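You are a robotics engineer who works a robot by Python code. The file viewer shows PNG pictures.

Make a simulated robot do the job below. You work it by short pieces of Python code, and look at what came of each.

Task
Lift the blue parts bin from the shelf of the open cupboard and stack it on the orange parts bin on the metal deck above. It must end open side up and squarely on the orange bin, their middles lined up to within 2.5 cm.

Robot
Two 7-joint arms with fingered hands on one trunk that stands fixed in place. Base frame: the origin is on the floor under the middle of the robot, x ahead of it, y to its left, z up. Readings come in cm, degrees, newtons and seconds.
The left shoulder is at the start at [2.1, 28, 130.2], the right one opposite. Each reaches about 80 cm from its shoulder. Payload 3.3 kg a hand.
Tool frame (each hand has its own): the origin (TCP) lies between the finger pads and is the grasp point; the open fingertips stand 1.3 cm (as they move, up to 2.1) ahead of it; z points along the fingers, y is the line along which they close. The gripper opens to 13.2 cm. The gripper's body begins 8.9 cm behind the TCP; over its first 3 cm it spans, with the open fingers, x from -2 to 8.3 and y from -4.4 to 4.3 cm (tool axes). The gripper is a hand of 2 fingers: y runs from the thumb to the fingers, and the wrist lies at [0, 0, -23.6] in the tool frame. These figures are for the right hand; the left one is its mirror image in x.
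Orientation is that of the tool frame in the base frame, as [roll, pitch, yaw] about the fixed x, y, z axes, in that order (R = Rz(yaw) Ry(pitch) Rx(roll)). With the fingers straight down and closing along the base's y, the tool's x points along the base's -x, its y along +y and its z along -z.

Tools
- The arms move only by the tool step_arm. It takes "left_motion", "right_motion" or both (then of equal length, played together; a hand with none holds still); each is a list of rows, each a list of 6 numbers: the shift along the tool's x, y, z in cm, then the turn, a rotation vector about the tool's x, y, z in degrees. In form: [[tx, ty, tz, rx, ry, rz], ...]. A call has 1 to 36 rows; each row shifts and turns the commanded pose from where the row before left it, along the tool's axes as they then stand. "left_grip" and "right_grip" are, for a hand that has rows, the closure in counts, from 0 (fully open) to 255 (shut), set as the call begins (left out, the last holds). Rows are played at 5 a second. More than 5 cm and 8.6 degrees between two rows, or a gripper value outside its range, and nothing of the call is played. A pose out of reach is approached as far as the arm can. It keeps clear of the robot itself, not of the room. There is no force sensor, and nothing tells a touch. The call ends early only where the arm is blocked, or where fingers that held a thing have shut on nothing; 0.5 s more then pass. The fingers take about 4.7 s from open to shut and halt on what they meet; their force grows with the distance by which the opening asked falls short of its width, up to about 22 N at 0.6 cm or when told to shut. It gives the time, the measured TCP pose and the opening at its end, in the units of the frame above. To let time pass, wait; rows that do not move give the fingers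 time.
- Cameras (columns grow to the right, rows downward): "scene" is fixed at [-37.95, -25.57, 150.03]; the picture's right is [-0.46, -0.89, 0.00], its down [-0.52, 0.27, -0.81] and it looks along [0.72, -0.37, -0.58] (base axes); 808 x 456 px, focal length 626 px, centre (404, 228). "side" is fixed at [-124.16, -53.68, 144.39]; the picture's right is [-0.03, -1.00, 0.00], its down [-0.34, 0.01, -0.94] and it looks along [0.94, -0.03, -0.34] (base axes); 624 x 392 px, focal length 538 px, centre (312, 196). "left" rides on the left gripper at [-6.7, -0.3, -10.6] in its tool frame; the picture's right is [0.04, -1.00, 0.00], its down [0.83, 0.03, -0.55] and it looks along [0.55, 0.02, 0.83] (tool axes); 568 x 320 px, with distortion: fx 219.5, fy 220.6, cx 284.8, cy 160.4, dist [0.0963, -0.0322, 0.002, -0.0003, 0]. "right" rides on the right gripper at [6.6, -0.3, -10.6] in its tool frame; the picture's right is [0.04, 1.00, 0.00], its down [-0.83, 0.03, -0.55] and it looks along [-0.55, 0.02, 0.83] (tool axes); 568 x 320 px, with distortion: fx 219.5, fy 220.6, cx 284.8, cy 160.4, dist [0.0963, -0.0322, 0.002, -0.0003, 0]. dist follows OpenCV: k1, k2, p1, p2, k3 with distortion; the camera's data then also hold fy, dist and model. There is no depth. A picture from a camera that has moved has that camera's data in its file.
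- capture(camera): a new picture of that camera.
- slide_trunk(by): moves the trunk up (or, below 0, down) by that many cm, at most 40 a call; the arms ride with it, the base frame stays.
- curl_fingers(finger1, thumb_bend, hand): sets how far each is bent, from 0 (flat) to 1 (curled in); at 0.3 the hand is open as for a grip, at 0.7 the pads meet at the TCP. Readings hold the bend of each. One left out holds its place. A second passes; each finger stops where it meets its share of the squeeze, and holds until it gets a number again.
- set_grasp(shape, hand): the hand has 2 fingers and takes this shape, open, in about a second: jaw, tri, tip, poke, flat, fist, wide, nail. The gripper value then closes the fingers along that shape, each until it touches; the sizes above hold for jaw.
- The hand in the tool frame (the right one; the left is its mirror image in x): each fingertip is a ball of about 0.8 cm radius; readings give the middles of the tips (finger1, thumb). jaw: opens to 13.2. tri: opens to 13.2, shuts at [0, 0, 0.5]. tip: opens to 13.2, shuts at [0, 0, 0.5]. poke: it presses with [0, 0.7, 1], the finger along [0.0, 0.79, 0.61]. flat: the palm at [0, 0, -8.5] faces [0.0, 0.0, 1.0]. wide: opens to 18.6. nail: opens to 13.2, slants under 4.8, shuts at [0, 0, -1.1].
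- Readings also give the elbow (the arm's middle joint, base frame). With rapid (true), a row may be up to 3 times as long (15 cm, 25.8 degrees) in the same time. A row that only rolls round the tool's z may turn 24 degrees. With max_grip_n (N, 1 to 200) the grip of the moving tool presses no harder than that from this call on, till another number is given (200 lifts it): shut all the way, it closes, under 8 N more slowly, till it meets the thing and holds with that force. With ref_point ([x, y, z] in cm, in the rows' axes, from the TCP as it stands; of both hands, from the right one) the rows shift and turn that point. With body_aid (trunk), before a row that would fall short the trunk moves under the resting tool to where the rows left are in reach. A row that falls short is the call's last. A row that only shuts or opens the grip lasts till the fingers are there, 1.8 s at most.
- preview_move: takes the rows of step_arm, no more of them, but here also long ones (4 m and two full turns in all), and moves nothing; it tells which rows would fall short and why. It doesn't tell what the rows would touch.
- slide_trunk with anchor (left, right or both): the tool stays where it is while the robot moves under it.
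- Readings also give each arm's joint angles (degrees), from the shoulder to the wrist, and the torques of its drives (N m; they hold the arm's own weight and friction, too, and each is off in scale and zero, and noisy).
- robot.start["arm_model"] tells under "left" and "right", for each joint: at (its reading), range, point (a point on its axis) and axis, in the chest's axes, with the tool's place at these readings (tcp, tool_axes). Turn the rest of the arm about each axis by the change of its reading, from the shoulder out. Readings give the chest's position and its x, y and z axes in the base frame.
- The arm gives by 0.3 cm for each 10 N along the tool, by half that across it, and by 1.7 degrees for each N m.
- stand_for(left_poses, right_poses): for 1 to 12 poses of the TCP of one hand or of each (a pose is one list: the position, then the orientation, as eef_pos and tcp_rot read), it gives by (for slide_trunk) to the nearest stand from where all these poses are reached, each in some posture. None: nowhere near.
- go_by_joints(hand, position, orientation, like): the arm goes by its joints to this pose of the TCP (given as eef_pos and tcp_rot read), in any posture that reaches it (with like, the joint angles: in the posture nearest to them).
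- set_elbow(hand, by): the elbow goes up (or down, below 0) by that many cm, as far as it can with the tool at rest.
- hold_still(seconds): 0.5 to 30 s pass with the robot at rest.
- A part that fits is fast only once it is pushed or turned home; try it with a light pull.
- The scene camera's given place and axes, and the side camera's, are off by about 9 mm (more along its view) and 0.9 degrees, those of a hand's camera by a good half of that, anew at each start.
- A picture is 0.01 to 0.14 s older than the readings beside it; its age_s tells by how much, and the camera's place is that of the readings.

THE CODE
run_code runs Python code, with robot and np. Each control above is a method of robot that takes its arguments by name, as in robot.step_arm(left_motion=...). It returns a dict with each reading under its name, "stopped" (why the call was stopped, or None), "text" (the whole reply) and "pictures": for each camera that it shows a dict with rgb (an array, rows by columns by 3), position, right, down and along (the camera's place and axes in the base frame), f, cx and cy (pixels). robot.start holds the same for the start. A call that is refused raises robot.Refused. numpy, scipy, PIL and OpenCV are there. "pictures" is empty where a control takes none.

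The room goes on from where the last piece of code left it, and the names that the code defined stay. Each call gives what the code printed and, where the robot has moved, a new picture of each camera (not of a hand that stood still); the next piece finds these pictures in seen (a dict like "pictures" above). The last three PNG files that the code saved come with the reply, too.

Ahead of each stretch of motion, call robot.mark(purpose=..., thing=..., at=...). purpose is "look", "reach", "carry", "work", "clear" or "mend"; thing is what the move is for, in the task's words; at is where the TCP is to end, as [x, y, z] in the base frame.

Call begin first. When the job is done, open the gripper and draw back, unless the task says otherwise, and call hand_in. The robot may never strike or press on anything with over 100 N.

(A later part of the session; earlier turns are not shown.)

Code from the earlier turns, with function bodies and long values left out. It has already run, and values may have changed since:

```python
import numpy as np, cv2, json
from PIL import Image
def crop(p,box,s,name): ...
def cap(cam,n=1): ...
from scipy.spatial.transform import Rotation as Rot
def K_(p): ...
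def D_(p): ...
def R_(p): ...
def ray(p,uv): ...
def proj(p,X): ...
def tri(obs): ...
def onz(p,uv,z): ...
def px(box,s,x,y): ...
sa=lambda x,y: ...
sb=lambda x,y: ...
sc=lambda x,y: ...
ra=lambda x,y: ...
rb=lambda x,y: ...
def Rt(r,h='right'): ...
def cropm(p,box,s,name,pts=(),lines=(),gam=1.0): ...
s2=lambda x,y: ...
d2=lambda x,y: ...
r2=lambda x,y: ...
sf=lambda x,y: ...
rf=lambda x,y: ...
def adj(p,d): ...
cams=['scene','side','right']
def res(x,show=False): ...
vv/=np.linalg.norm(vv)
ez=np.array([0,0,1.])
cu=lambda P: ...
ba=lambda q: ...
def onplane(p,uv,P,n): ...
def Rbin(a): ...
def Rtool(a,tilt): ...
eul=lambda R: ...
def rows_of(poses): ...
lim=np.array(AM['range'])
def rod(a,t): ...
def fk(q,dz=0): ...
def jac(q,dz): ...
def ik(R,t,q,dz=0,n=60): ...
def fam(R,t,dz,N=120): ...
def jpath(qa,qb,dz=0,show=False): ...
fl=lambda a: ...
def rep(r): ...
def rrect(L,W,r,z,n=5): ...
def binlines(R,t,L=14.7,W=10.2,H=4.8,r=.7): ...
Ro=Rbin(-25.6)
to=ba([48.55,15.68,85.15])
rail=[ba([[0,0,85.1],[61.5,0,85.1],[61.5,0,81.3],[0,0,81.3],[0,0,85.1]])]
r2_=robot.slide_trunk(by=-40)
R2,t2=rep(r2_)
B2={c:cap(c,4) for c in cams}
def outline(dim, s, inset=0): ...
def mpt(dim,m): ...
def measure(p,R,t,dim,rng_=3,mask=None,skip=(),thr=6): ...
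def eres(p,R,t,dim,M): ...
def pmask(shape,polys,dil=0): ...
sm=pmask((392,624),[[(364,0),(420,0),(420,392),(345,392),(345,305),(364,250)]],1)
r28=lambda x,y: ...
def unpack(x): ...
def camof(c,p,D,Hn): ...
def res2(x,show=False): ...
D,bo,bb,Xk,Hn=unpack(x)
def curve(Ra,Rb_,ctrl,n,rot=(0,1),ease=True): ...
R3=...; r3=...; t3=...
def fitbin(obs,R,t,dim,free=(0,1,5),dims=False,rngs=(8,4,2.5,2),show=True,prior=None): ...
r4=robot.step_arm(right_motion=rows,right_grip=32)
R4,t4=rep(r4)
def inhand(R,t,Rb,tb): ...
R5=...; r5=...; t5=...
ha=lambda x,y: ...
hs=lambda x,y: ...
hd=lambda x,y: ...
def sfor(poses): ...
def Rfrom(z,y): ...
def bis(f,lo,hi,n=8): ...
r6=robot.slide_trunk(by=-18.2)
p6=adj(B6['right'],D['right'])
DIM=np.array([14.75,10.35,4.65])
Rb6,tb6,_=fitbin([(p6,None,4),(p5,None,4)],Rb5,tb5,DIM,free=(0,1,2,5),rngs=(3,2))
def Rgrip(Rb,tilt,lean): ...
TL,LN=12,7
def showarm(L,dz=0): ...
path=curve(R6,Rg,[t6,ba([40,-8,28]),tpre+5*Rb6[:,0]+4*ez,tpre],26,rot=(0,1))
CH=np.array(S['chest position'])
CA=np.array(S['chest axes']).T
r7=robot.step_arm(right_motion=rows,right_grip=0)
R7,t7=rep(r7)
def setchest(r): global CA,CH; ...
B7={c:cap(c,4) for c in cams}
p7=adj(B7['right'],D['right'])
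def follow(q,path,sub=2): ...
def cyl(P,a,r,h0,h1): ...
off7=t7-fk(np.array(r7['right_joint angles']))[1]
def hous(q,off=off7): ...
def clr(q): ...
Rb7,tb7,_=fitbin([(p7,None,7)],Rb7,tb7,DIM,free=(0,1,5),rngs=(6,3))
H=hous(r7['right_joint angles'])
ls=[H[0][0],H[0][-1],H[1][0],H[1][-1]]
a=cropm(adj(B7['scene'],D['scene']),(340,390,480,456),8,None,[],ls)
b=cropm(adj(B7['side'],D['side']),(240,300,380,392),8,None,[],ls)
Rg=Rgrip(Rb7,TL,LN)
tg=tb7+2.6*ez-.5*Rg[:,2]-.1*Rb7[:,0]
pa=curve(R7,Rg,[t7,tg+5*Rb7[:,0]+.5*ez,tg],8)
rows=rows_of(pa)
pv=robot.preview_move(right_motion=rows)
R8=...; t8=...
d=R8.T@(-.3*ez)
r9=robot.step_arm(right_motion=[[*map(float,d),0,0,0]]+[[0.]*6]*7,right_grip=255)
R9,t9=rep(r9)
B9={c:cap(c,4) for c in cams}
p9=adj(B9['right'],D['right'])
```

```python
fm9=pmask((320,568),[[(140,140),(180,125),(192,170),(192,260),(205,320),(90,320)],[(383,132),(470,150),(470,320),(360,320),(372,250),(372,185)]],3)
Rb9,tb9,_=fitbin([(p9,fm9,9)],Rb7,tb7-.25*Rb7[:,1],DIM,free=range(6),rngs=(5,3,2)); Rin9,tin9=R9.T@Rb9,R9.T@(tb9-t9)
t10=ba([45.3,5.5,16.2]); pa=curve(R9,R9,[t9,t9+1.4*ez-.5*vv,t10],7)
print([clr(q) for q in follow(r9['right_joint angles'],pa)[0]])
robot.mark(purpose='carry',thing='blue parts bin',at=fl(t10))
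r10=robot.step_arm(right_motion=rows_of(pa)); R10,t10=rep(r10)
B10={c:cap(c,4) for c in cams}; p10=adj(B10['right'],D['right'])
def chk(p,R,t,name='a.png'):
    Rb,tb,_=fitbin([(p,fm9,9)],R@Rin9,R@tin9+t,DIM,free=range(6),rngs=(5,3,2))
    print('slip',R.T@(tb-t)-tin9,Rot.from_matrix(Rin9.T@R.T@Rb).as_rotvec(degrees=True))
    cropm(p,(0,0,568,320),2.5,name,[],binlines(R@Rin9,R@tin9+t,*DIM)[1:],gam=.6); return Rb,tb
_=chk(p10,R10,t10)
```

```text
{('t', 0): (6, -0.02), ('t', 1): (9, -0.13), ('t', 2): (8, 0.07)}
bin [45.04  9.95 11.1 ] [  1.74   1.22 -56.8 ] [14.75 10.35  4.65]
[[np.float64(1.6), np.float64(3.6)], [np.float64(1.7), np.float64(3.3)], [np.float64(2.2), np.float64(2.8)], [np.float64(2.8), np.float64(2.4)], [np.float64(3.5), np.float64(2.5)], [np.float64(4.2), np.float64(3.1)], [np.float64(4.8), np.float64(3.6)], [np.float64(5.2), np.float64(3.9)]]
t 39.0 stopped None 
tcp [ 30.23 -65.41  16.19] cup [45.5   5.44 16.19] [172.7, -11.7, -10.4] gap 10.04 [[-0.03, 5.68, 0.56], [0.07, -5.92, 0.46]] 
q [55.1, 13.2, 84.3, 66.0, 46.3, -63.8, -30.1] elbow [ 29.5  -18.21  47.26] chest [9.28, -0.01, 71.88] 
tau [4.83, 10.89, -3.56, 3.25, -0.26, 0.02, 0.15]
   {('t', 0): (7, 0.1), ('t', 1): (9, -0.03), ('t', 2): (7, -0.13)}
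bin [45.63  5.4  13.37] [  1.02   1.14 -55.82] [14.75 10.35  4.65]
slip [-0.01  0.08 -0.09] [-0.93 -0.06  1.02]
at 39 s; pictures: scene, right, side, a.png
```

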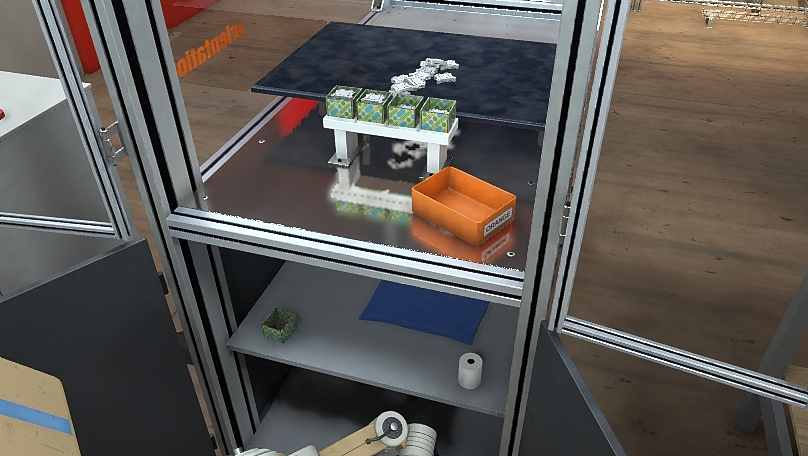

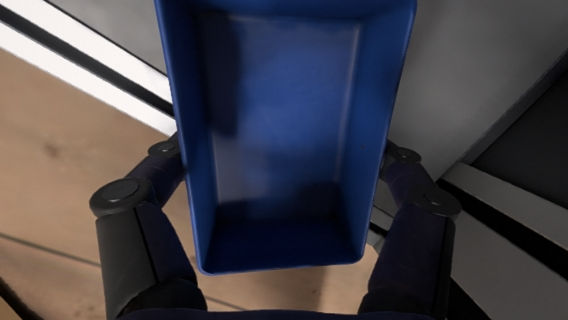

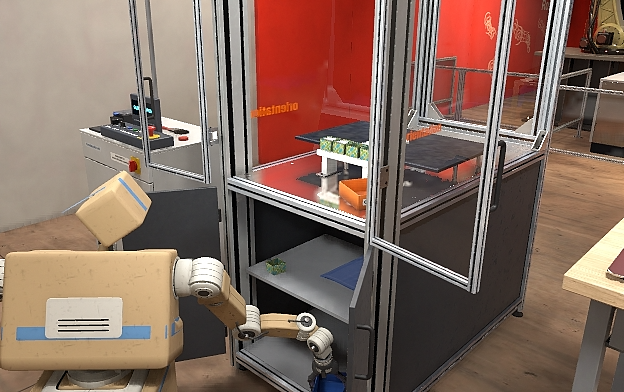

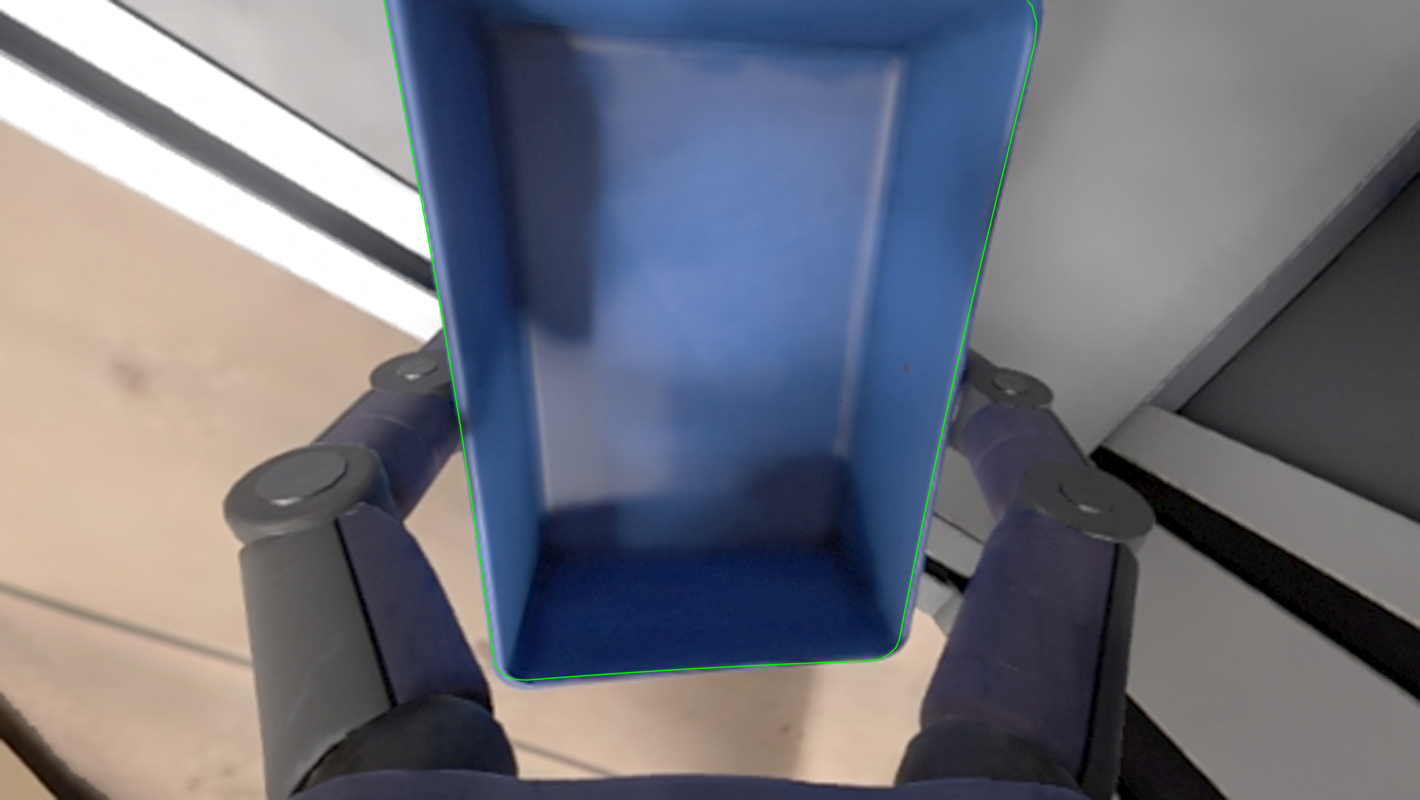

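```python
Rb10,tb10=_; Rin9,tin9=R10.T@Rb10,R10.T@(tb10-t10)
def chest_at(dz):
    global CH,CA
    CH=np.array([np.interp(dz,[-58.2,-40,-24,20],[9.3,4.63,.62,.62]),-.1,130.15+dz]); CA=Rot.from_euler('y',np.interp(dz,[-58.2,-40,-24,20],[25.6,12,.6,.6]),degrees=True).as_matrix()
Rp=Rgrip(bo[0],TL,LN-1); tp=bo[1]+(4.7+2.9)*ez
def sim(u,yaw,lean,dzf,zc=90.8,v=-12,show=False):
    chest_at(-58.2); Ro_=Rgrip(Rbin(yaw),TL,lean); to_=ba([u,v,zc-58.2-dzf])
    Q,e=follow(r10['right_joint angles'],curve(R10,Ro_,[t10,ba([45,-6,17.5]),to_],12)); QQ=[Q]; q=Q[-1]; es=[e]; El=[cu(fk(q)[2][3])]
    for dz in np.linspace(-58.2,dzf,8)[1:]:
        chest_at(dz); q,e=ik(Ro_,to_+(dz+58.2)*ez,q); QQ.append([q]); es.append(e)
    qt=q; El.append(cu(fk(q)[2][3]))
    Q,e=follow(q,curve(Ro_,Rp,[ba([u,v,zc]),ba([u,-3,95.5]),tp+3*ez-6*vv,tp+2*ez],14)+[(Rp,tp)]); QQ.append(Q); es.append(e)
    QQ=np.vstack(QQ); m=np.minimum(QQ-lim[:,0],lim[:,1]-QQ).min(0)
    print((u,yaw,lean,dzf),'margins',m.round(0),'err',round(max(es),2),'top',qt.round(0),'end',Q[-1].round(0),'elb',ba(El[0]).round(0),ba(El[1]).round(0))
for u in(36,44):
    for yaw in(-56,-35):
        for lean in(7,15,22):
            for dzf in(0,): sim(u,yaw,lean,dzf)
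```

```text
(36, -56, 7, 0) margins [ 49.  24.  63.   0.   0.   0. 119.] err 0.12 top [ -17.   29.    4.  130.   58. -112.   53.] end [ 50.  47.  46.  24.   9. -80.  -1.] elb [ -3. -42.  49.] [ -3. -42. 105.]
(36, -56, 15, 0) margins [47. 20. 63.  0.  0.  0. 98.] err 1.84 top [ -19.   37.   -6.  132.   49. -108.   73.] end [ 53.  48.  45.  20.  17. -77.  -9.] elb [ -3. -46.  53.] [ -3. -45. 107.]
(36, -56, 22, 0) margins [45. 17. 63.  0.  0.  2. 65.] err 2.18 top [ -16.   48.  -19.  132.   44. -108.   91.] end [ 55.  48.  45.  18.  19. -76. -10.] elb [  1. -52.  59.] [ -1. -49. 110.]
(36, -35, 7, 0) margins [ 52.  23.  63.   2.   9.   0. 131.] err 0.01 top [ -14.   17.   17.  129.   52. -113.   22.] end [ 49.  47.  46.  25.   7. -80.   1.] elb [ -1. -36.  46.] [ -2. -37. 103.]
(36, -35, 15, 0) margins [ 47.  19.  63.   0.  11.   1. 130.] err 1.59 top [ -19.   16.   14.  133.   39. -104.   36.] end [ 53.  48.  45.  21.  16. -78.  -7.] elb [ -4. -34.  47.] [ -5. -37. 103.]
(36, -35, 22, 0) margins [ 42.  13.  63.   0.  13.   5. 114.] err 3.06 top [-24.  16.  14. 136.  17. -97.  58.] end [ 50.  47.  46.  24.  10. -79.  -2.] elb [ -7. -33.  48.] [ -7. -37. 104.]
(44, -56, 7, 0) margins [ 45.  25.  63.   6.   1.   0. 132.] err 0.92 top [ -21.   19.   26.  128.   61. -114.   28.] end [ 49.  47.  46.  25.   7. -80.   1.] elb [ -4. -37.  47.] [ -5. -39. 104.]
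(44, -56, 15, 0) margins [ 38.  21.  63.   1.   0.   0. 128.] err 0.0 top [ -28.   24.   16.  132.   56. -105.   44.] end [ 54.  48.  45.  20.  17. -77.  -8.] elb [ -6. -37.  49.] [ -8. -41. 106.]
(44, -56, 22, 0) margins [ 32.  17.  63.   0.   0.   3. 106.] err 0.77 top [-34.  32.   9. 134.  46. -99.  66.] end [ 54.  48.  45.  20.  17. -77.  -9.] elb [ -8. -40.  53.] [ -9. -44. 109.]
(44, -35, 7, 0) margins [ 67.  19.  63.   9.  15.   0. 130.] err 4.11 top [   1.   -4.   59.  127.   16. -115.    6.] end [ 48.  48.  47.  26.  -0. -80.   8.] elb [  6. -29.  43.] [  4. -29. 101.]
(44, -35, 15, 0) margins [ 50.  19.  63.   4.  18.   0. 129.] err 0.01 top [ -16.    3.   39.  132.   41. -106.    5.] end [ 52.  47.  46.  22.  15. -78.  -7.] elb [  0. -29.  44.] [ -4. -31. 102.]
(44, -35, 22, 0) margins [ 51.  10.  63.   1.  24.   5. 127.] err 0.01 top [-15.  -7.  43. 135.  24. -95.  12.] end [ 50.  47.  46.  24.   9. -79.  -1.] elb [  3. -24.  43.] [ -4. -26. 102.]
at 39 s; pictures: none, as the robot has not moved
```

```python
sim(42,-38,14,-2,zc=86.5,v=-12.5)
R11=Rgrip(Rbin(-38),TL,14); t11=ba([42,-12.5,30.3])
pa=curve(R10,R11,[t10,ba([44.5,-7,18]),t11],14); rows=rows_of(pa)
setchest(r10); Q,e=follow(r10['right_joint angles'],pa); print(Q[-1],[min(clr(q)) for q in Q[:5]])
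pv=robot.preview_move(right_motion=rows); print(pv['text'])
if pv['text'].startswith('every row'):
    robot.mark(purpose='carry',thing='blue parts bin',at=fl(t11))
    r11=robot.step_arm(right_motion=rows); R11,t11=rep(r11)
    p11=adj(cap('right',3),D['right']); Rb11,tb11=chk(p11,R11,t11)
    print('max v of bin',cu(np.vstack(binlines(Rb11,tb11,*DIM)))[:,1].max())
```

```text
(42, -38, 14, -2) margins [ 49.  17.  63.   5.  17.   0. 130.] err 0.01 top [ -17.    2.   32.  130.   43. -100.   12.] end [ 50.  46.  45.  31.  13. -85.  -3.] elb [  0. -27.  44.] [ -4. -31. 100.]
[   0.8    -5.46   43.52  138.55   58.48 -104.6   -13.88] [np.float64(3.9), np.float64(4.5), np.float64(5.7), np.float64(7.2), np.float64(9.0)]
every row is in reach
right fingertips at the last pose, as now bent (base frame): [[20.9, -55.9, 31.2], [19.5, -44.7, 28.5]]
t 42.8 stopped None 
tcp [ 20.07 -50.33  30.29] cup [ 42.08 -12.42  30.29] [166.0, -11.5, 10.0] gap 10.04 [[-0.03, 5.68, 0.56], [0.07, -5.92, 0.46]] 
q [0.0, -3.8, 42.4, 137.9, 60.6, -105.3, -14.5] elbow [ 40.27 -42.09  44.01] chest [9.39, -0.12, 72.07] 
tau [-0.75, 4.23, 2.24, 3.59, -0.07, 0.16, 0.1]
   {('t', 0): (8, 0.02), ('t', 1): (9, -0.09), ('t', 2): (8, -0.05)}
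bin [ 42.46 -12.06  27.43] [  9.15   0.23 -36.33] [14.75 10.35  4.65]
slip [-0.   0.1  0.1] [ 1.55 -0.8   0.43]
max v of bin -3.8572153546367316
at 43 s; pictures: scene, right, side, a.png
```

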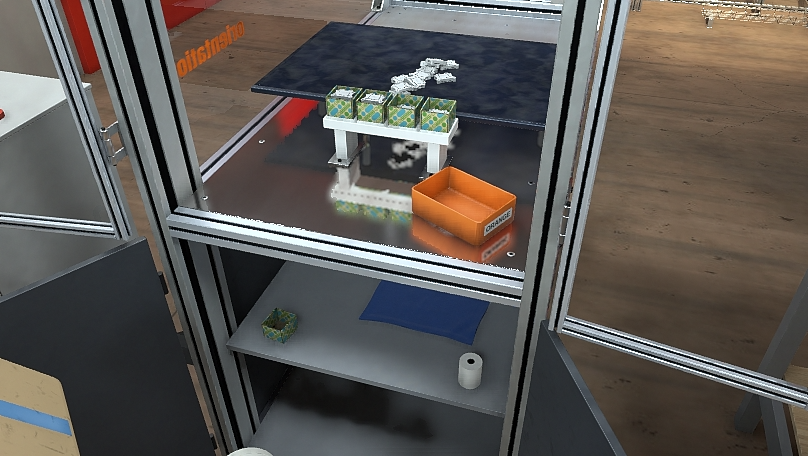

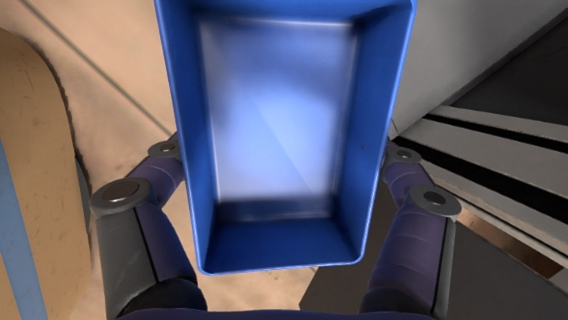

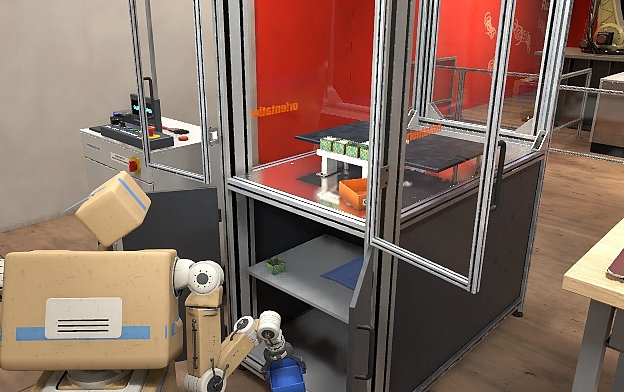

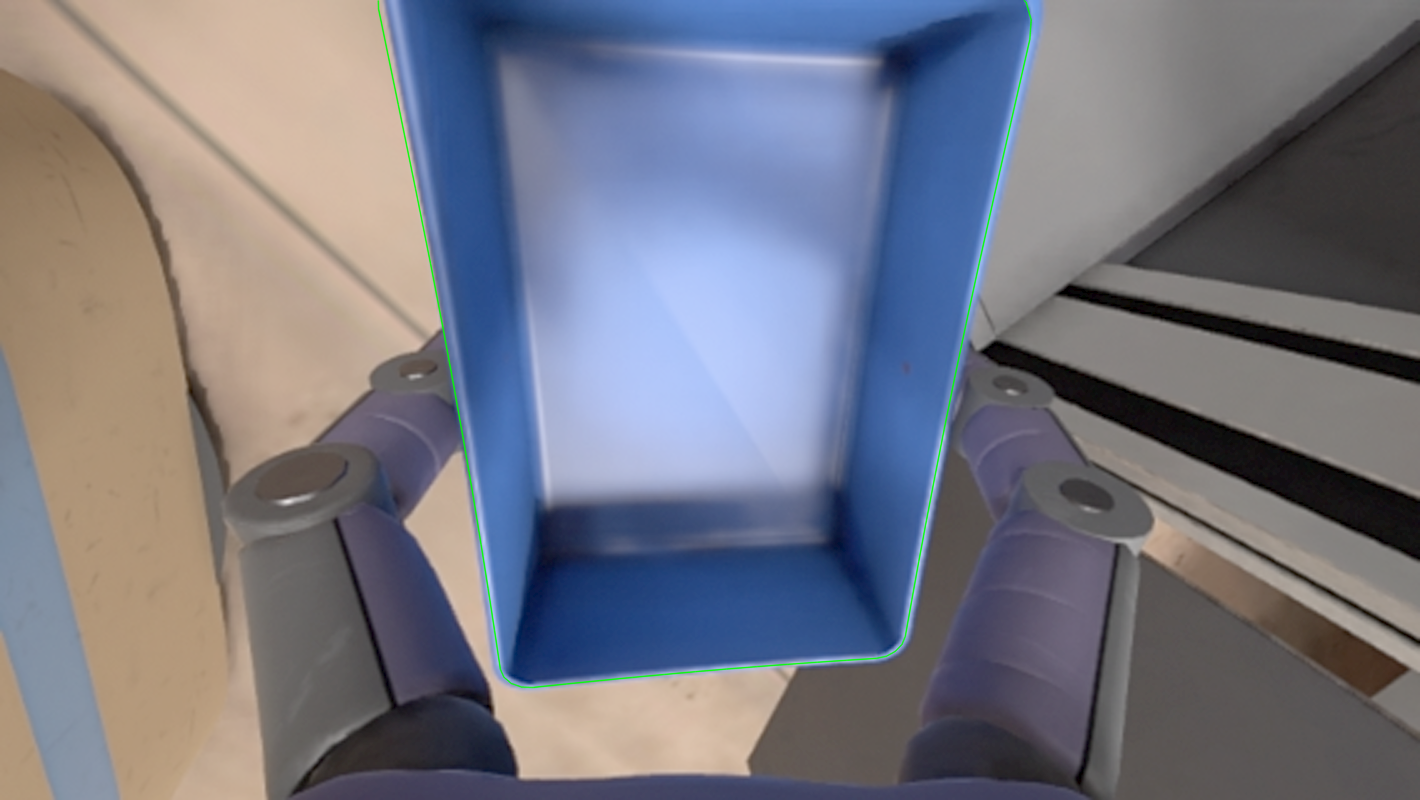

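```python
robot.mark(purpose='carry',thing='blue parts bin',at=fl(t11+56.2*ez))
r12=robot.slide_trunk(by=40); R12,t12=rep(r12)
B12={c:cap(c,3) for c in cams}
if r12['stopped'] is None and cu(t12)[1]<-11.3 and abs(r12['right_finger_gap']-10.04)<.4:
    r13=robot.slide_trunk(by=16.2); R13,t13=rep(r13); print(r13['left_eef_pos'])
    B13={c:cap(c,4) for c in cams}; Rb13,tb13=chk(adj(B13['right'],D['right']),R13,t13)
```

```text
t 48.1 stopped None 
tcp [ 20.17 -50.31  70.28] cup [ 41.99 -12.37  70.28] [166.2, -11.5, 10.1] gap 10.04 [[-0.03, 5.68, 0.56], [0.07, -5.92, 0.46]] 
q [-11.9, -3.7, 40.5, 131.9, 33.1, -101.7, 10.9] elbow [ 42.22 -44.07  82.57] chest [1.48, -0.02, 111.79] 
tau [0.79, 4.42, 1.24, 4.12, -0.05, 0.3, 0.09]
t 50.7 stopped None 
tcp [ 20.23 -50.36  86.46] cup [ 41.98 -12.29  86.46] [165.9, -11.8, 10.0] gap 10.05 [[-0.03, 5.68, 0.56], [0.07, -5.92, 0.46]] 
q [-11.8, -5.8, 42.5, 130.6, 27.2, -100.2, 13.3] elbow [ 41.34 -44.48  99.33] chest [0.52, -0.03, 128.13] 
tau [0.83, 4.38, 0.58, 4.28, -0.14, 0.28, 0.15]
[53.81, 27.97, 94.64]
   {('t', 0): (8, 0.01), ('t', 1): (9, -0.05), ('t', 2): (8, 0.03)}
bin [ 42.44 -11.92  83.64] [  9.92   1.83 -36.51] [14.75 10.35  4.65]
slip [-0.06  0.15  0.05] [2.24 0.46 0.07]
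at 51 s; pictures: scene, right, left, side, a.png
```

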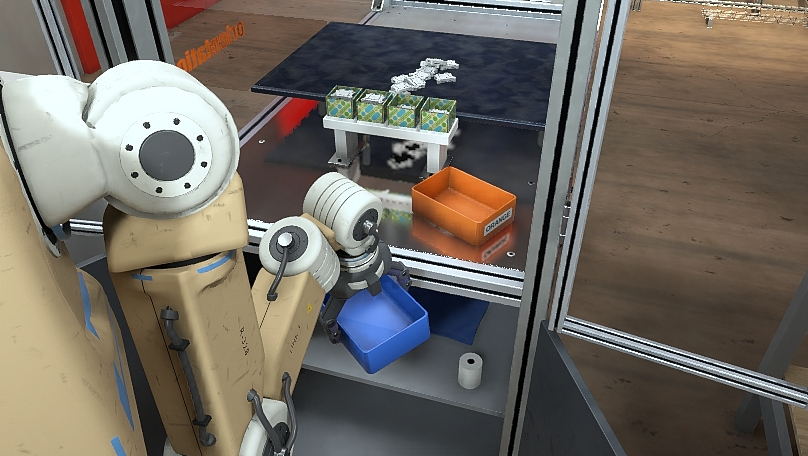

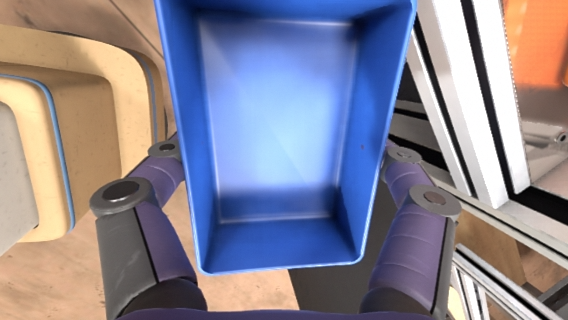

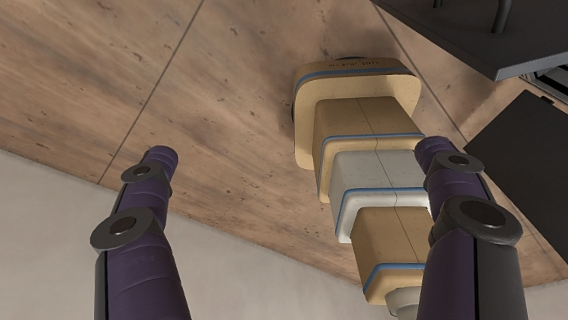

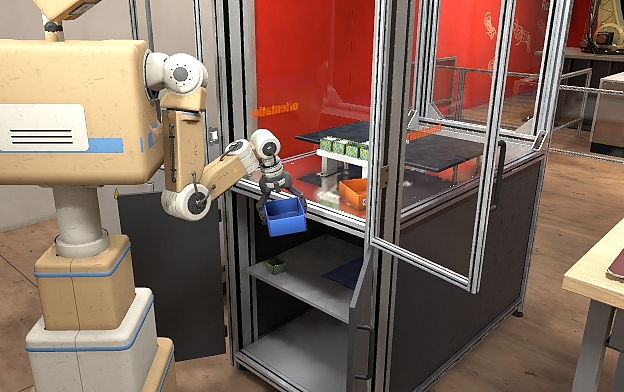

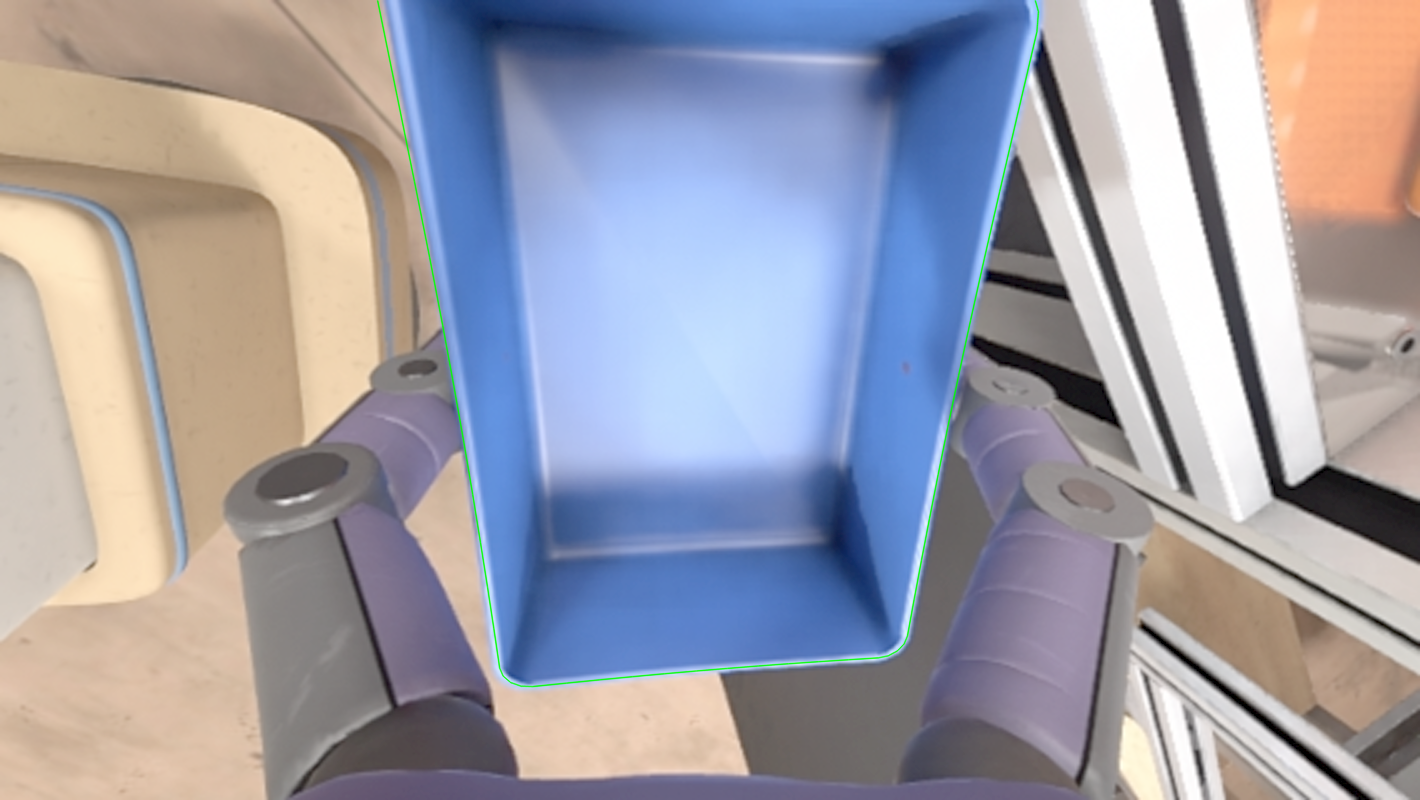

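```python
def handmask(p,r,extra=2):
    R,t=Rt(r); m=np.zeros(p['rgb'].shape[:2],np.uint8); tp_=np.array(r['right_fingertips'])
    sph=[]
    for s,tip in zip((1,-1),tp_):
        Pn=np.array([[0,2.8*s,-9.6],[0,5.6*s,-5.1],tip])
        sph+=[(P,1.35) for P in np.linspace(Pn[0],Pn[1],8)]+[(P,1.15) for P in np.linspace(Pn[1],Pn[2],8)]
    sph+=[([0,y,-12],3.2) for y in(-1.7,0,1.7)]+[([0,0,z],3.8) for z in(-15,-18,-21)]+[([0,0,-23.6],5.2),([7,0,-10.8],2.4),([5,0,-13],2.4)]
    for P,rad in sph:
        Pw=R@P+t; u=proj(p,Pw)[0]; cv2.circle(m,(int(round(u[0])),int(round(u[1]))),int(rad*p['f']/((Pw-p['position'])@p['along'])+extra+.5),1,-1)
    return m>0
s13=adj(B13['scene'],D['scene']); d13=adj(B13['side'],D['side']); p13=adj(B13['right'],D['right'])
ob=[(s13,handmask(s13,r13),4),(d13,handmask(d13,r13,1),2.5)]
Ra,ta,_=fitbin(ob,Rb13,tb13,DIM,free=range(6),rngs=(4,3,2))
Rb13,tb13,_=fitbin(ob+[(p13,fm9,6)],Ra,ta,DIM,free=range(6),rngs=(6,3,2))
print('orange'); _=fitbin([(s13,None,3),(d13,sm,2)],bo[0],bo[1],bo[2],free=(0,1,5),rngs=(2,))
a=cropm(s13,(320,265,440,385),7,None,[],binlines(Rb13,tb13,*DIM),gam=.7); b=cropm(d13,(250,180,320,250),12,None,[],binlines(Rb13,tb13,*DIM),gam=.7)
Image.fromarray(np.hstack([a,b])).save('a.png')
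Rin,tin=R13.T@Rb13,R13.T@(tb13-t13)
Rp=bo[0]@Rin.T; tp=bo[1]+4.68*ez-Rp@tin; print(cu(tp),bo[0].T@Rp[:,2])
setchest(r13)
pa=curve(R13,Rp,[t13,ba([42.5,-10,94]),ba([45,0,96.5]),tp+2*ez],16,rot=(.3,.95)); Q,e=follow(r13['right_joint angles'],pa+[(Rp,tp)])
for (R,t),q in zip(pa+[(Rp,tp)],Q):
    Bc=cu(binlines(R@Rin,R@tin+t,*DIM)[0]); Hh=cu(np.vstack([np.vstack(h) for h in hous(q,np.zeros(3))]))
    print(cu(t),'vmax %.1f zmin %.1f umax %.1f'%(Bc[:,1].max(),Bc[:,2].min(),Hh[:,0].max()),q.round(0))
print(robot.preview_move(right_motion=rows_of(pa+[(Rp,tp)]))['text'])
```

```text
{('b', 0): (7, -0.75), ('b', 1): (9, 0.1), ('r', 0): (6, -0.2), ('r', 1): (9, 0.08), ('t', 2): (3, -0.47), ('v', -1, -1): (4, -0.51), ('v', 1, 1): (6, -0.23)}
   {('b', 1): (9, -0.05), ('r', 1): (8, -0.04), ('t', 3): (6, -0.05), ('v', 1, 1): (6, -0.71)}
bin [ 42.02 -11.74  83.61] [  8.04   0.53 -38.27] [14.75 10.35  4.65]
   {('b', 0): (7, -0.8), ('b', 1): (9, 0.18), ('r', 0): (6, -0.08), ('r', 1): (9, 0.08), ('t', 2): (4, -0.1), ('v', -1, -1): (4, -0.62), ('v', 1, 1): (6, 0.14)}
   {('b', 1): (9, -0.51), ('r', 1): (8, -0.51), ('t', 3): (6, 0.25), ('v', 1, -1): (4, 0.2), ('v', 1, 1): (6, -0.75)}
   {('t', 0): (4, -0.04), ('t', 1): (9, 0.0), ('t', 2): (8, -0.32)}
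bin [ 42.11 -11.9   83.78] [  8.39   0.28 -38.1 ] [14.75 10.35  4.65]
orange
   {('b', 0): (14, 0.07), ('b', 1): (9, -0.18), ('r', 0): (14, -0.09), ('r', 1): (9, 0.22), ('t', 2): (14, 0.04), ('t', 3): (9, -0.15), ('v', -1, -1): (6, -0.29), ('v', 1, 1): (5, -0.02)}
   {('b', 0): (13, 0.05), ('b', 1): (1, -0.83), ('r', 0): (14, -0.03), ('r', 1): (1, -0.13), ('t', 3): (8, -0.28), ('v', -1, -1): (5, 0.16)}
bin [48.51 15.79 85.13] [  0.     0.   -26.13] [14.92 10.45  4.7 ]
[48.64 15.73 92.52] [-0.21  0.09 -0.97]
[ 41.98 -12.29  86.46] vmax -3.6 zmin 83.0 umax 48.1 [ -12.   -6.   42.  131.   27. -100.   13.]
[ 42.03 -12.07  87.11] vmax -3.4 zmin 83.6 umax 48.1 [ -12.   -5.   42.  131.   27. -102.   14.]
[ 42.15 -11.57  88.22] vmax -2.9 zmin 84.7 umax 48.2 [ -11.   -2.   42.  132.   26. -105.   16.]
[ 42.36 -10.67  89.61] vmax -2.0 zmin 86.1 umax 48.4 [ -10.    1.   43.  132.   26. -108.   17.]
[42.7  -9.28 91.08] vmax -0.6 zmin 87.6 umax 48.7 [  -7.    4.   44.  131.   25. -112.   17.]
[43.16 -7.4  92.4 ] vmax 1.3 zmin 88.9 umax 49.1 [  -4.    8.   45.  129.   25. -114.   17.]
[43.71 -5.12 93.47] vmax 3.5 zmin 90.0 umax 49.9 [   1.   11.   47.  124.   23. -115.   15.]
[44.32 -2.58 94.25] vmax 6.0 zmin 90.9 umax 50.9 [   7.   14.   51.  118.   18. -115.   13.]
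[44.96  0.1  94.76] vmax 8.5 zmin 91.5 umax 52.0 [  13.   17.   53.  110.   14. -115.   11.]
[45.61  2.82 95.05] vmax 11.1 zmin 91.9 umax 53.1 [  18.   21.   54.  102.   13. -115.    9.]
[46.24  5.47 95.16] vmax 13.6 zmin 92.1 umax 54.1 [  23.   25.   54.   92.   12. -113.    6.]
[46.83  7.98 95.14] vmax 16.0 zmin 92.2 umax 55.1 [  27.   29.   54.   83.   11. -110.    5.]
[47.37 10.27 95.04] vmax 18.2 zmin 92.2 umax 55.9 [  32.   33.   53.   72.    9. -107.    3.]
[47.83 12.26 94.89] vmax 20.1 zmin 92.1 umax 56.6 [  36.   37.   52.   62.    8. -102.    3.]
[48.21 13.88 94.73] vmax 21.6 zmin 92.0 umax 57.2 [ 41.  41.  50.  51.   6. -98.   3.]
[48.49 15.06 94.6 ] vmax 22.7 zmin 91.9 umax 57.5 [ 45.  44.  48.  43.   5. -94.   3.]
[48.64 15.73 94.52] vmax 23.4 zmin 91.8 umax 57.7 [ 47.  46.  47.  37.   5. -91.   4.]
[48.64 15.73 92.52] vmax 23.4 zmin 89.8 umax 57.7 [ 47.  46.  48.  33.   4. -87.   3.]
right hand would fall short: row 6, 7, 8 (row 6: joint 6 at its end (1 is at the shoulder); short by 0.4 cm and 0.0 degrees; another posture of the arm reaches the last pose; with body_aid the robot looks for a place from which the rows are in reach)
right fingertips at the last pose, as now bent (base frame): [[37.1, -80.2, 92.6], [33.3, -69.3, 91.6]]
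at 51 s; pictures: scene, side, a.png
```

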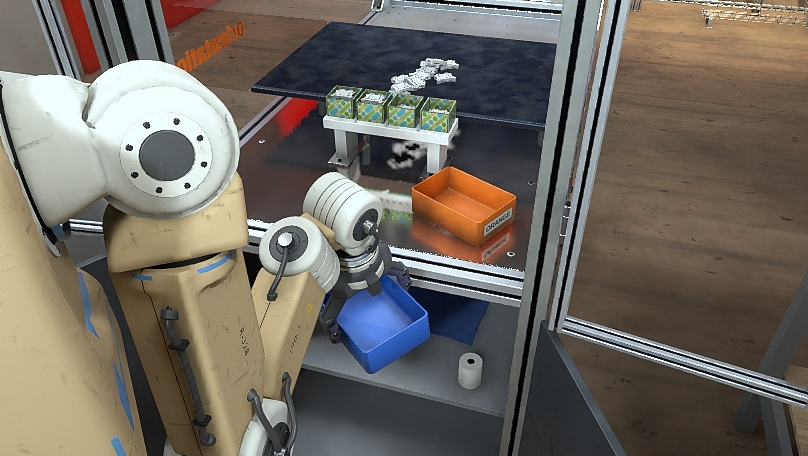

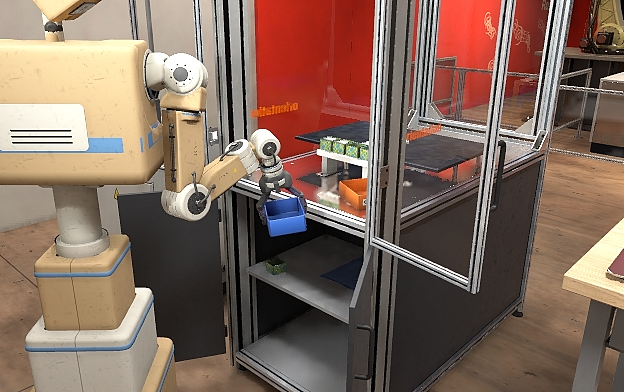

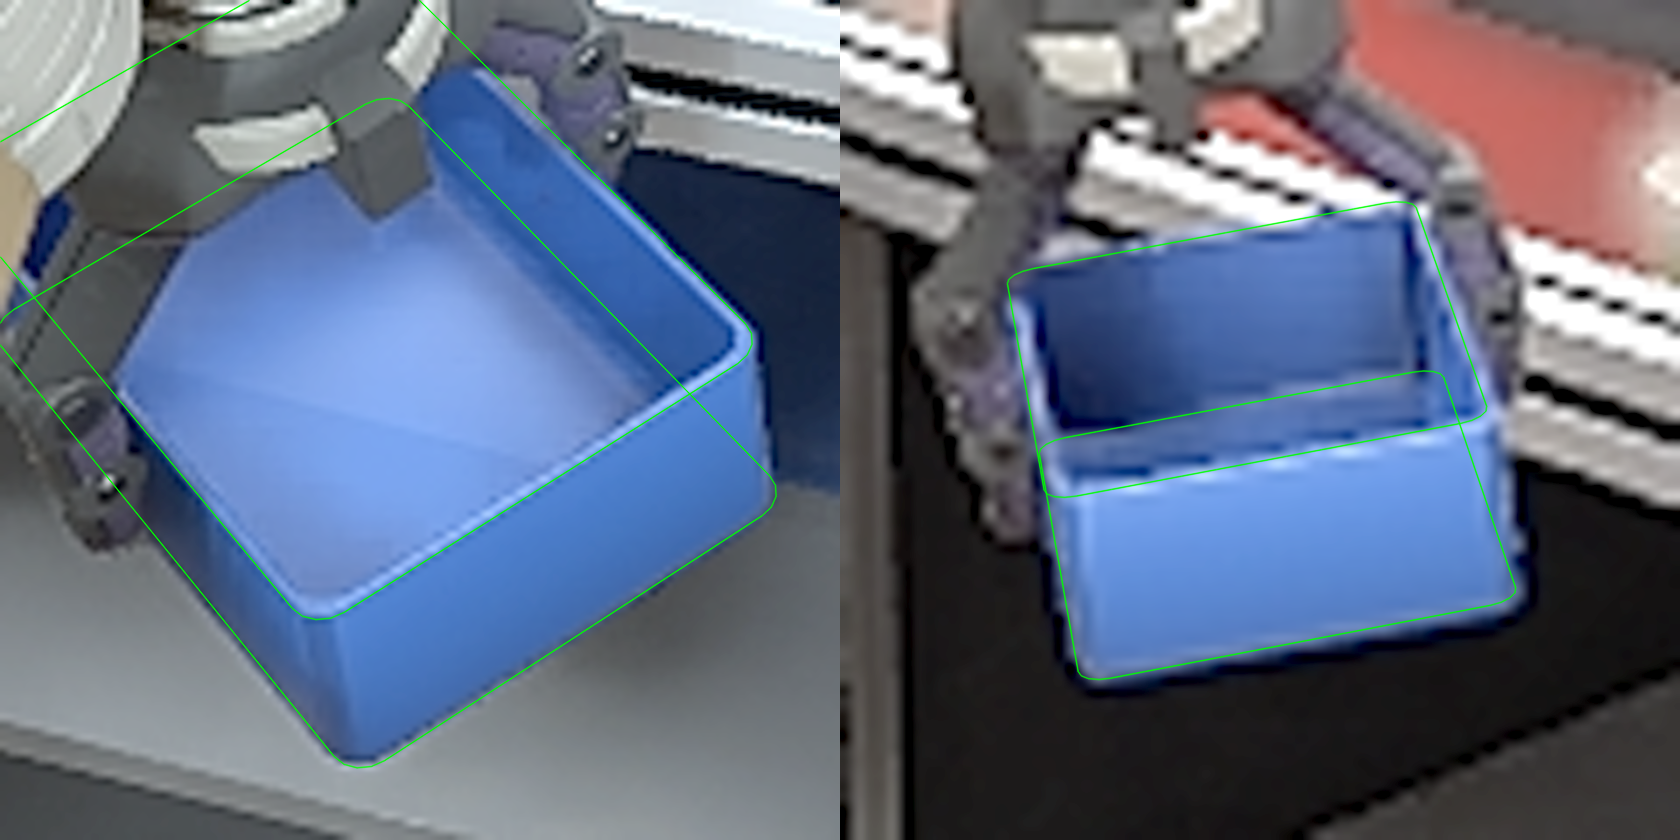

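```python
pa=curve(R13,Rp,[t13,ba([42.5,-8.5,92]),ba([45,2,96]),tp+2*ez],18,rot=(.45,.98)); Q,e=follow(r13['right_joint angles'],pa+[(Rp,tp)])
for (R,t),q in list(zip(pa,Q))[::2]:
    Bw=binlines(R@Rin,R@tin+t,*DIM)[0]; Bc=cu(Bw); Bo=(Bw-bo[1])@bo[0]
    print(cu(t),'vmax %.1f zmin %.1f into orange %.1f'%(Bc[:,1].max(),Bc[:,2].min(),Bo[:,1].max()+5.2),q.round(0))
rows=rows_of(pa); pv=robot.preview_move(right_motion=rows); print(pv['text'])
if pv['text'].startswith('every row'):
    robot.mark(purpose='carry',thing='blue parts bin',at=fl(tp+2*ez))
    r14=robot.step_arm(right_motion=rows); R14,t14=rep(r14); print('aim',cu(tp+2*ez),eul(Rp))
    B14={c:cap(c,6) for c in cams}; s14,d14,p14=[adj(B14[c],D[c]) for c in cams]
    _=cropm(s14,(385,110,535,260),7,'a.png',[],binlines(R14@Rin,R14@tin+t14,*DIM)+binlines(bo[0],bo[1],*bo[2])[1:],gam=.7)
```

```text
[ 41.98 -12.29  86.46] vmax -3.6 zmin 83.0 into orange -16.1 [ -12.   -6.   42.  131.   27. -100.   13.]
[ 42.13 -11.33  87.67] vmax -2.7 zmin 84.2 into orange -15.2 [ -11.   -3.   43.  131.   27. -103.   15.]
[42.54 -9.14 89.64] vmax -0.5 zmin 86.2 into orange -13.0 [  -7.    3.   43.  129.   26. -108.   16.]
[43.27 -5.76 91.65] vmax 2.9 zmin 88.2 into orange -9.6 [  -2.    9.   45.  124.   26. -112.   16.]
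[44.25 -1.55 93.26] vmax 7.1 zmin 89.8 into orange -5.4 [   5.   16.   46.  116.   25. -113.   14.]
[45.37  3.03 94.29] vmax 11.5 zmin 91.0 into orange -1.2 [  14.   22.   48.  102.   24. -113.    7.]
[46.49  7.48 94.76] vmax 15.7 zmin 91.7 into orange 2.9 [  24.   28.   49.   86.   21. -110.    1.]
[47.49 11.36 94.81] vmax 19.3 zmin 91.9 into orange 6.4 [  33.   35.   49.   68.   17. -104.   -2.]
[48.25 14.24 94.66] vmax 22.0 zmin 91.9 into orange 9.0 [ 42.  41.  48.  49.  14. -97.  -3.]
[48.64 15.73 94.52] vmax 23.4 zmin 91.8 into orange 10.4 [ 48.  46.  45.  36.  11. -90.  -1.]
every row is in reach
right fingertips at the last pose, as now bent (base frame): [[37.1, -80.2, 94.6], [33.3, -69.3, 93.6]]
t 55.4 stopped None 
tcp [ 35.09 -74.9   94.49] cup [48.74 15.59 94.49] [174.3, -11.7, 20.3] gap 10.05 [[-0.03, 5.68, 0.56], [0.07, -5.92, 0.46]] 
q [46.3, 44.8, 46.2, 40.4, 10.5, -92.5, -1.0] elbow [ 43.74 -14.67 115.85] chest [0.67, -0.25, 128.1] 
tau [6.92, 13.44, -0.83, 4.11, -0.06, 0.22, 0.12]
aim [48.64 15.73 94.52] [174.48 -11.87  20.46]
at 55 s; pictures: scene, right, side, a.png
```

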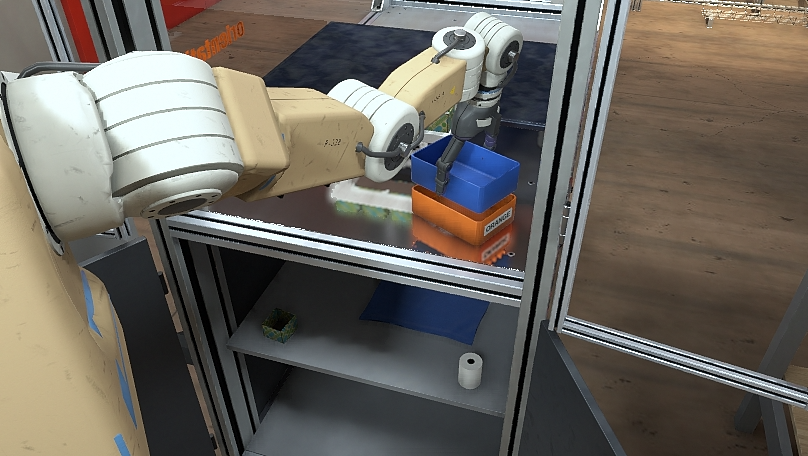

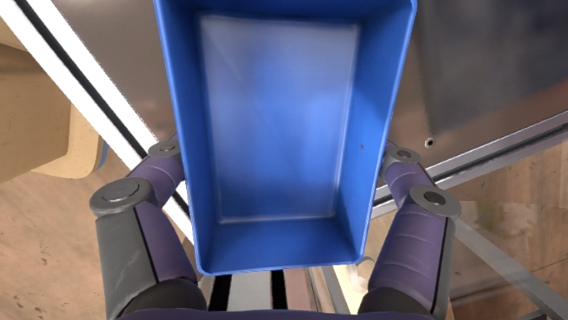

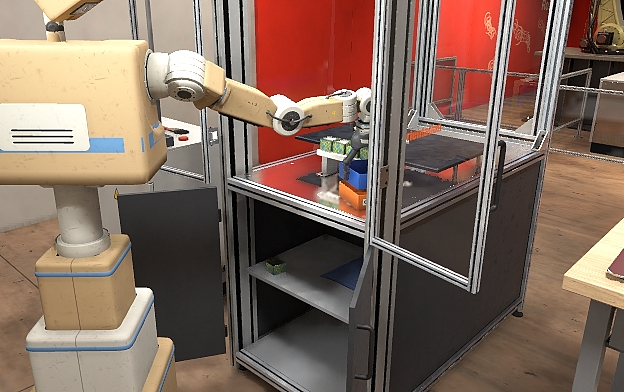

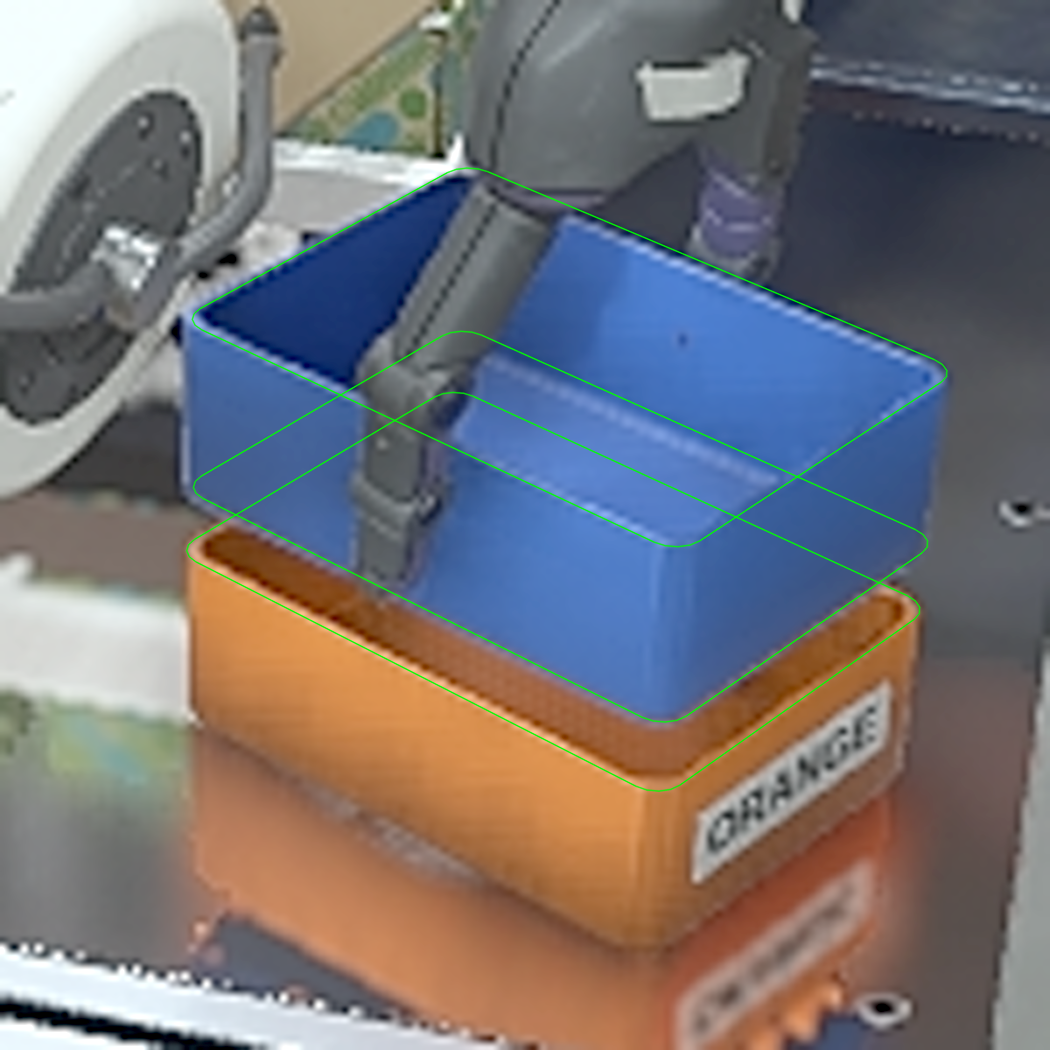

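```python
def boxmask(p,R,t,dim,dil=1):
    u=proj(p,np.vstack(binlines(R,t,*dim))); return pmask(p['rgb'].shape,[cv2.convexHull(u.round().astype(np.int32))[:,0]],dil)
def rel(Rb,tb): print('   REL',Ro.T@(tb-to)-[0,0,DO[2]],Rot.from_matrix(Ro.T@Rb).as_rotvec(degrees=True))
sA,dA=adj(B2['scene'],D['scene']),adj(B2['side'],D['side'])
Ro,to,DO=fitbin([(sA,None,3),(s13,None,3),(dA,sm,2),(d13,sm,2)],bo[0],bo[1],bo[2],free=(0,1,5),dims=True,rngs=(2,2))
hm=handmask(s14,r14,1); hdm=handmask(d14,r14,0)|sm
Rb,tb=R14@Rin,R14@tin+t14; print('by hand'); rel(Rb,tb)
print('scene+side'); Ra,ta,_=fitbin([(s14,hm,3),(d14,hdm,2)],Rb,tb,DO,free=range(6),rngs=(3,2,2)); rel(Ra,ta)
for dz in(-.3,0,.3):
    Ra,ta,da=fitbin([(s14,hm,3)],Rb,tb+dz*ez,DO,free=(0,1,3,4,5),dims=True,rngs=(3,2,2),show=False); print('scene only',dz,da); rel(Ra,ta)
    M=measure(d14,Ra,ta,da,2,hdm); e=eres(d14,Ra,ta,da,M); print('   side',{tg_:np.round([a for a,m in zip(e,M) if m[3]==tg_],1).tolist() for tg_ in {m[3] for m in M}})
Rb14,tb14=chk(p14,R14,t14,'b.png'); rel(Rb14,tb14)
a=cropm(d14,(328,145,378,215),14,None,[],gam=.6); b=cropm(d14,(328,145,378,215),14,None,[],binlines(Rb,tb,*DO)+binlines(Ro,to,*DO),gam=.6)
Image.fromarray(np.hstack([a,b])).save('a.png')
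sc3=onz(s14,px((385,110),7,1020,510),85.15); print('screw',cu(sc3),proj(p14,sc3))
_=cropm(p14,(0,0,568,320),2.5,'b.png',[sc3],rail+binlines(Rb,tb,*DIM)[1:],gam=.7)
```

```text
{('b', 0): (14, 0.13), ('b', 1): (9, -0.13), ('r', 0): (14, -0.16), ('r', 1): (9, 0.18), ('t', 2): (14, 0.01), ('t', 3): (9, -0.11), ('v', -1, -1): (6, -0.19), ('v', 1, 1): (4, -0.06)}
   {('b', 0): (14, 0.18), ('b', 1): (9, -0.13), ('r', 0): (14, -0.11), ('r', 1): (9, 0.18), ('t', 2): (14, 0.01), ('t', 3): (9, -0.21), ('v', -1, -1): (6, -0.19), ('v', 1, 1): (4, -0.06)}
   {('b', 0): (12, 0.04), ('b', 1): (1, -0.91), ('r', 0): (14, -0.1), ('r', 1): (1, -0.1), ('t', 3): (8, -0.16), ('v', -1, -1): (6, 0.06)}
   {('b', 0): (12, 0.19), ('b', 1): (1, -0.91), ('r', 0): (14, -0.1), ('r', 1): (1, -0.1), ('t', 3): (8, -0.26), ('v', -1, -1): (5, 0.11)}
bin [48.52 15.76 85.13] [  0.     0.   -26.07] [14.9  10.43  4.71]
by hand
   REL [ 0.15 -0.06  1.94] [ 0.18 -0.17 -0.02]
scene+side
   {('b', 0): (12, -0.19), ('b', 1): (9, 0.17), ('r', 0): (11, 0.11), ('r', 1): (8, -0.06), ('t', 2): (7, -0.12), ('t', 3): (9, 0.1), ('v', -1, -1): (6, 0.08), ('v', 1, 1): (6, 0.03)}
   {('b', 0): (12, -0.09), ('b', 1): (1, -0.4), ('r', 0): (7, 0.01), ('r', 1): (1, -0.6), ('t', 3): (5, -0.2), ('v', -1, -1): (6, 0.05)}
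bin [48.46 15.53 91.65] [ -1.18  -0.56 -25.94] [14.9  10.43  4.71]
   REL [ 0.06 -0.24  1.82] [-1.18 -0.56  0.13]
scene only -0.3 [14.84 10.58  4.75]
   REL [-0.08 -0.06  1.64] [-1.6  -0.3   0.48]
   side {('t', 3): [0.0, -0.2, -0.4, -0.4, -0.7], ('r', 1): [-0.3], ('v', -1, -1): [-0.1, 0.1, 0.1, 0.3, 0.3, 0.4], ('b', 1): [0.0], ('r', 0): [-0.0, 0.3, 0.0, -0.1, 0.0, 0.0, 0.1], ('b', 0): [0.3, 0.2, 0.2, -0.1, 0.0, 0.1, 0.1, 0.0, 0.0, 0.1, 0.1, 0.2]}
scene only 0 [14.77 10.51  4.73]
   REL [ 0.2  -0.43  1.94] [-1.57 -0.35  0.42]
   side {('t', 3): [0.5, 0.3, 0.1, -0.2], ('r', 1): [-0.9], ('v', -1, -1): [-0.6, -0.5, -0.4, -0.3, -0.2, -0.1], ('b', 1): [0.0], ('r', 0): [0.2, 0.2, -0.1, -0.1, -0.2, -0.1, -0.1], ('b', 0): [0.3, 0.2, 0.1, 0.0, -0.1, 0.0, 0.1, 0.0, -0.1, -0.1, 0.0, 0.1]}
scene only 0.3 [14.71 10.45  4.71]
   REL [ 0.48 -0.79  2.24] [-1.52 -0.37  0.37]
   side {('t', 3): [0.9, 0.8, 0.6, 0.6, 0.3], ('r', 1): [-1.4], ('v', -1, -1): [-1.1, -1.1, -0.9, -0.8, -0.8, -0.7], ('b', 1): [-0.6], ('r', 0): [-0.2, 0.2, -0.2, -0.2, -0.2, -0.1], ('b', 0): [0.3, 0.2, 0.1, 0.0, -0.3, -0.1, -0.1, -0.1, -0.1, -0.1, -0.1, -0.1]}
   {('t', 0): (5, 0.05), ('t', 1): (9, 0.05), ('t', 2): (7, -0.01)}
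bin [48.81 15.64 91.61] [  0.63   0.73 -25.43] [14.75 10.35  4.65]
slip [0.04 0.05 0.08] [ 1.18 -0.4  -0.61]
   REL [0.32 0.01 1.77] [0.62 0.74 0.63]
screw [58.34 29.46 85.15] [[426.63 142.89]]
at 55 s; pictures: a.png, b.png
```

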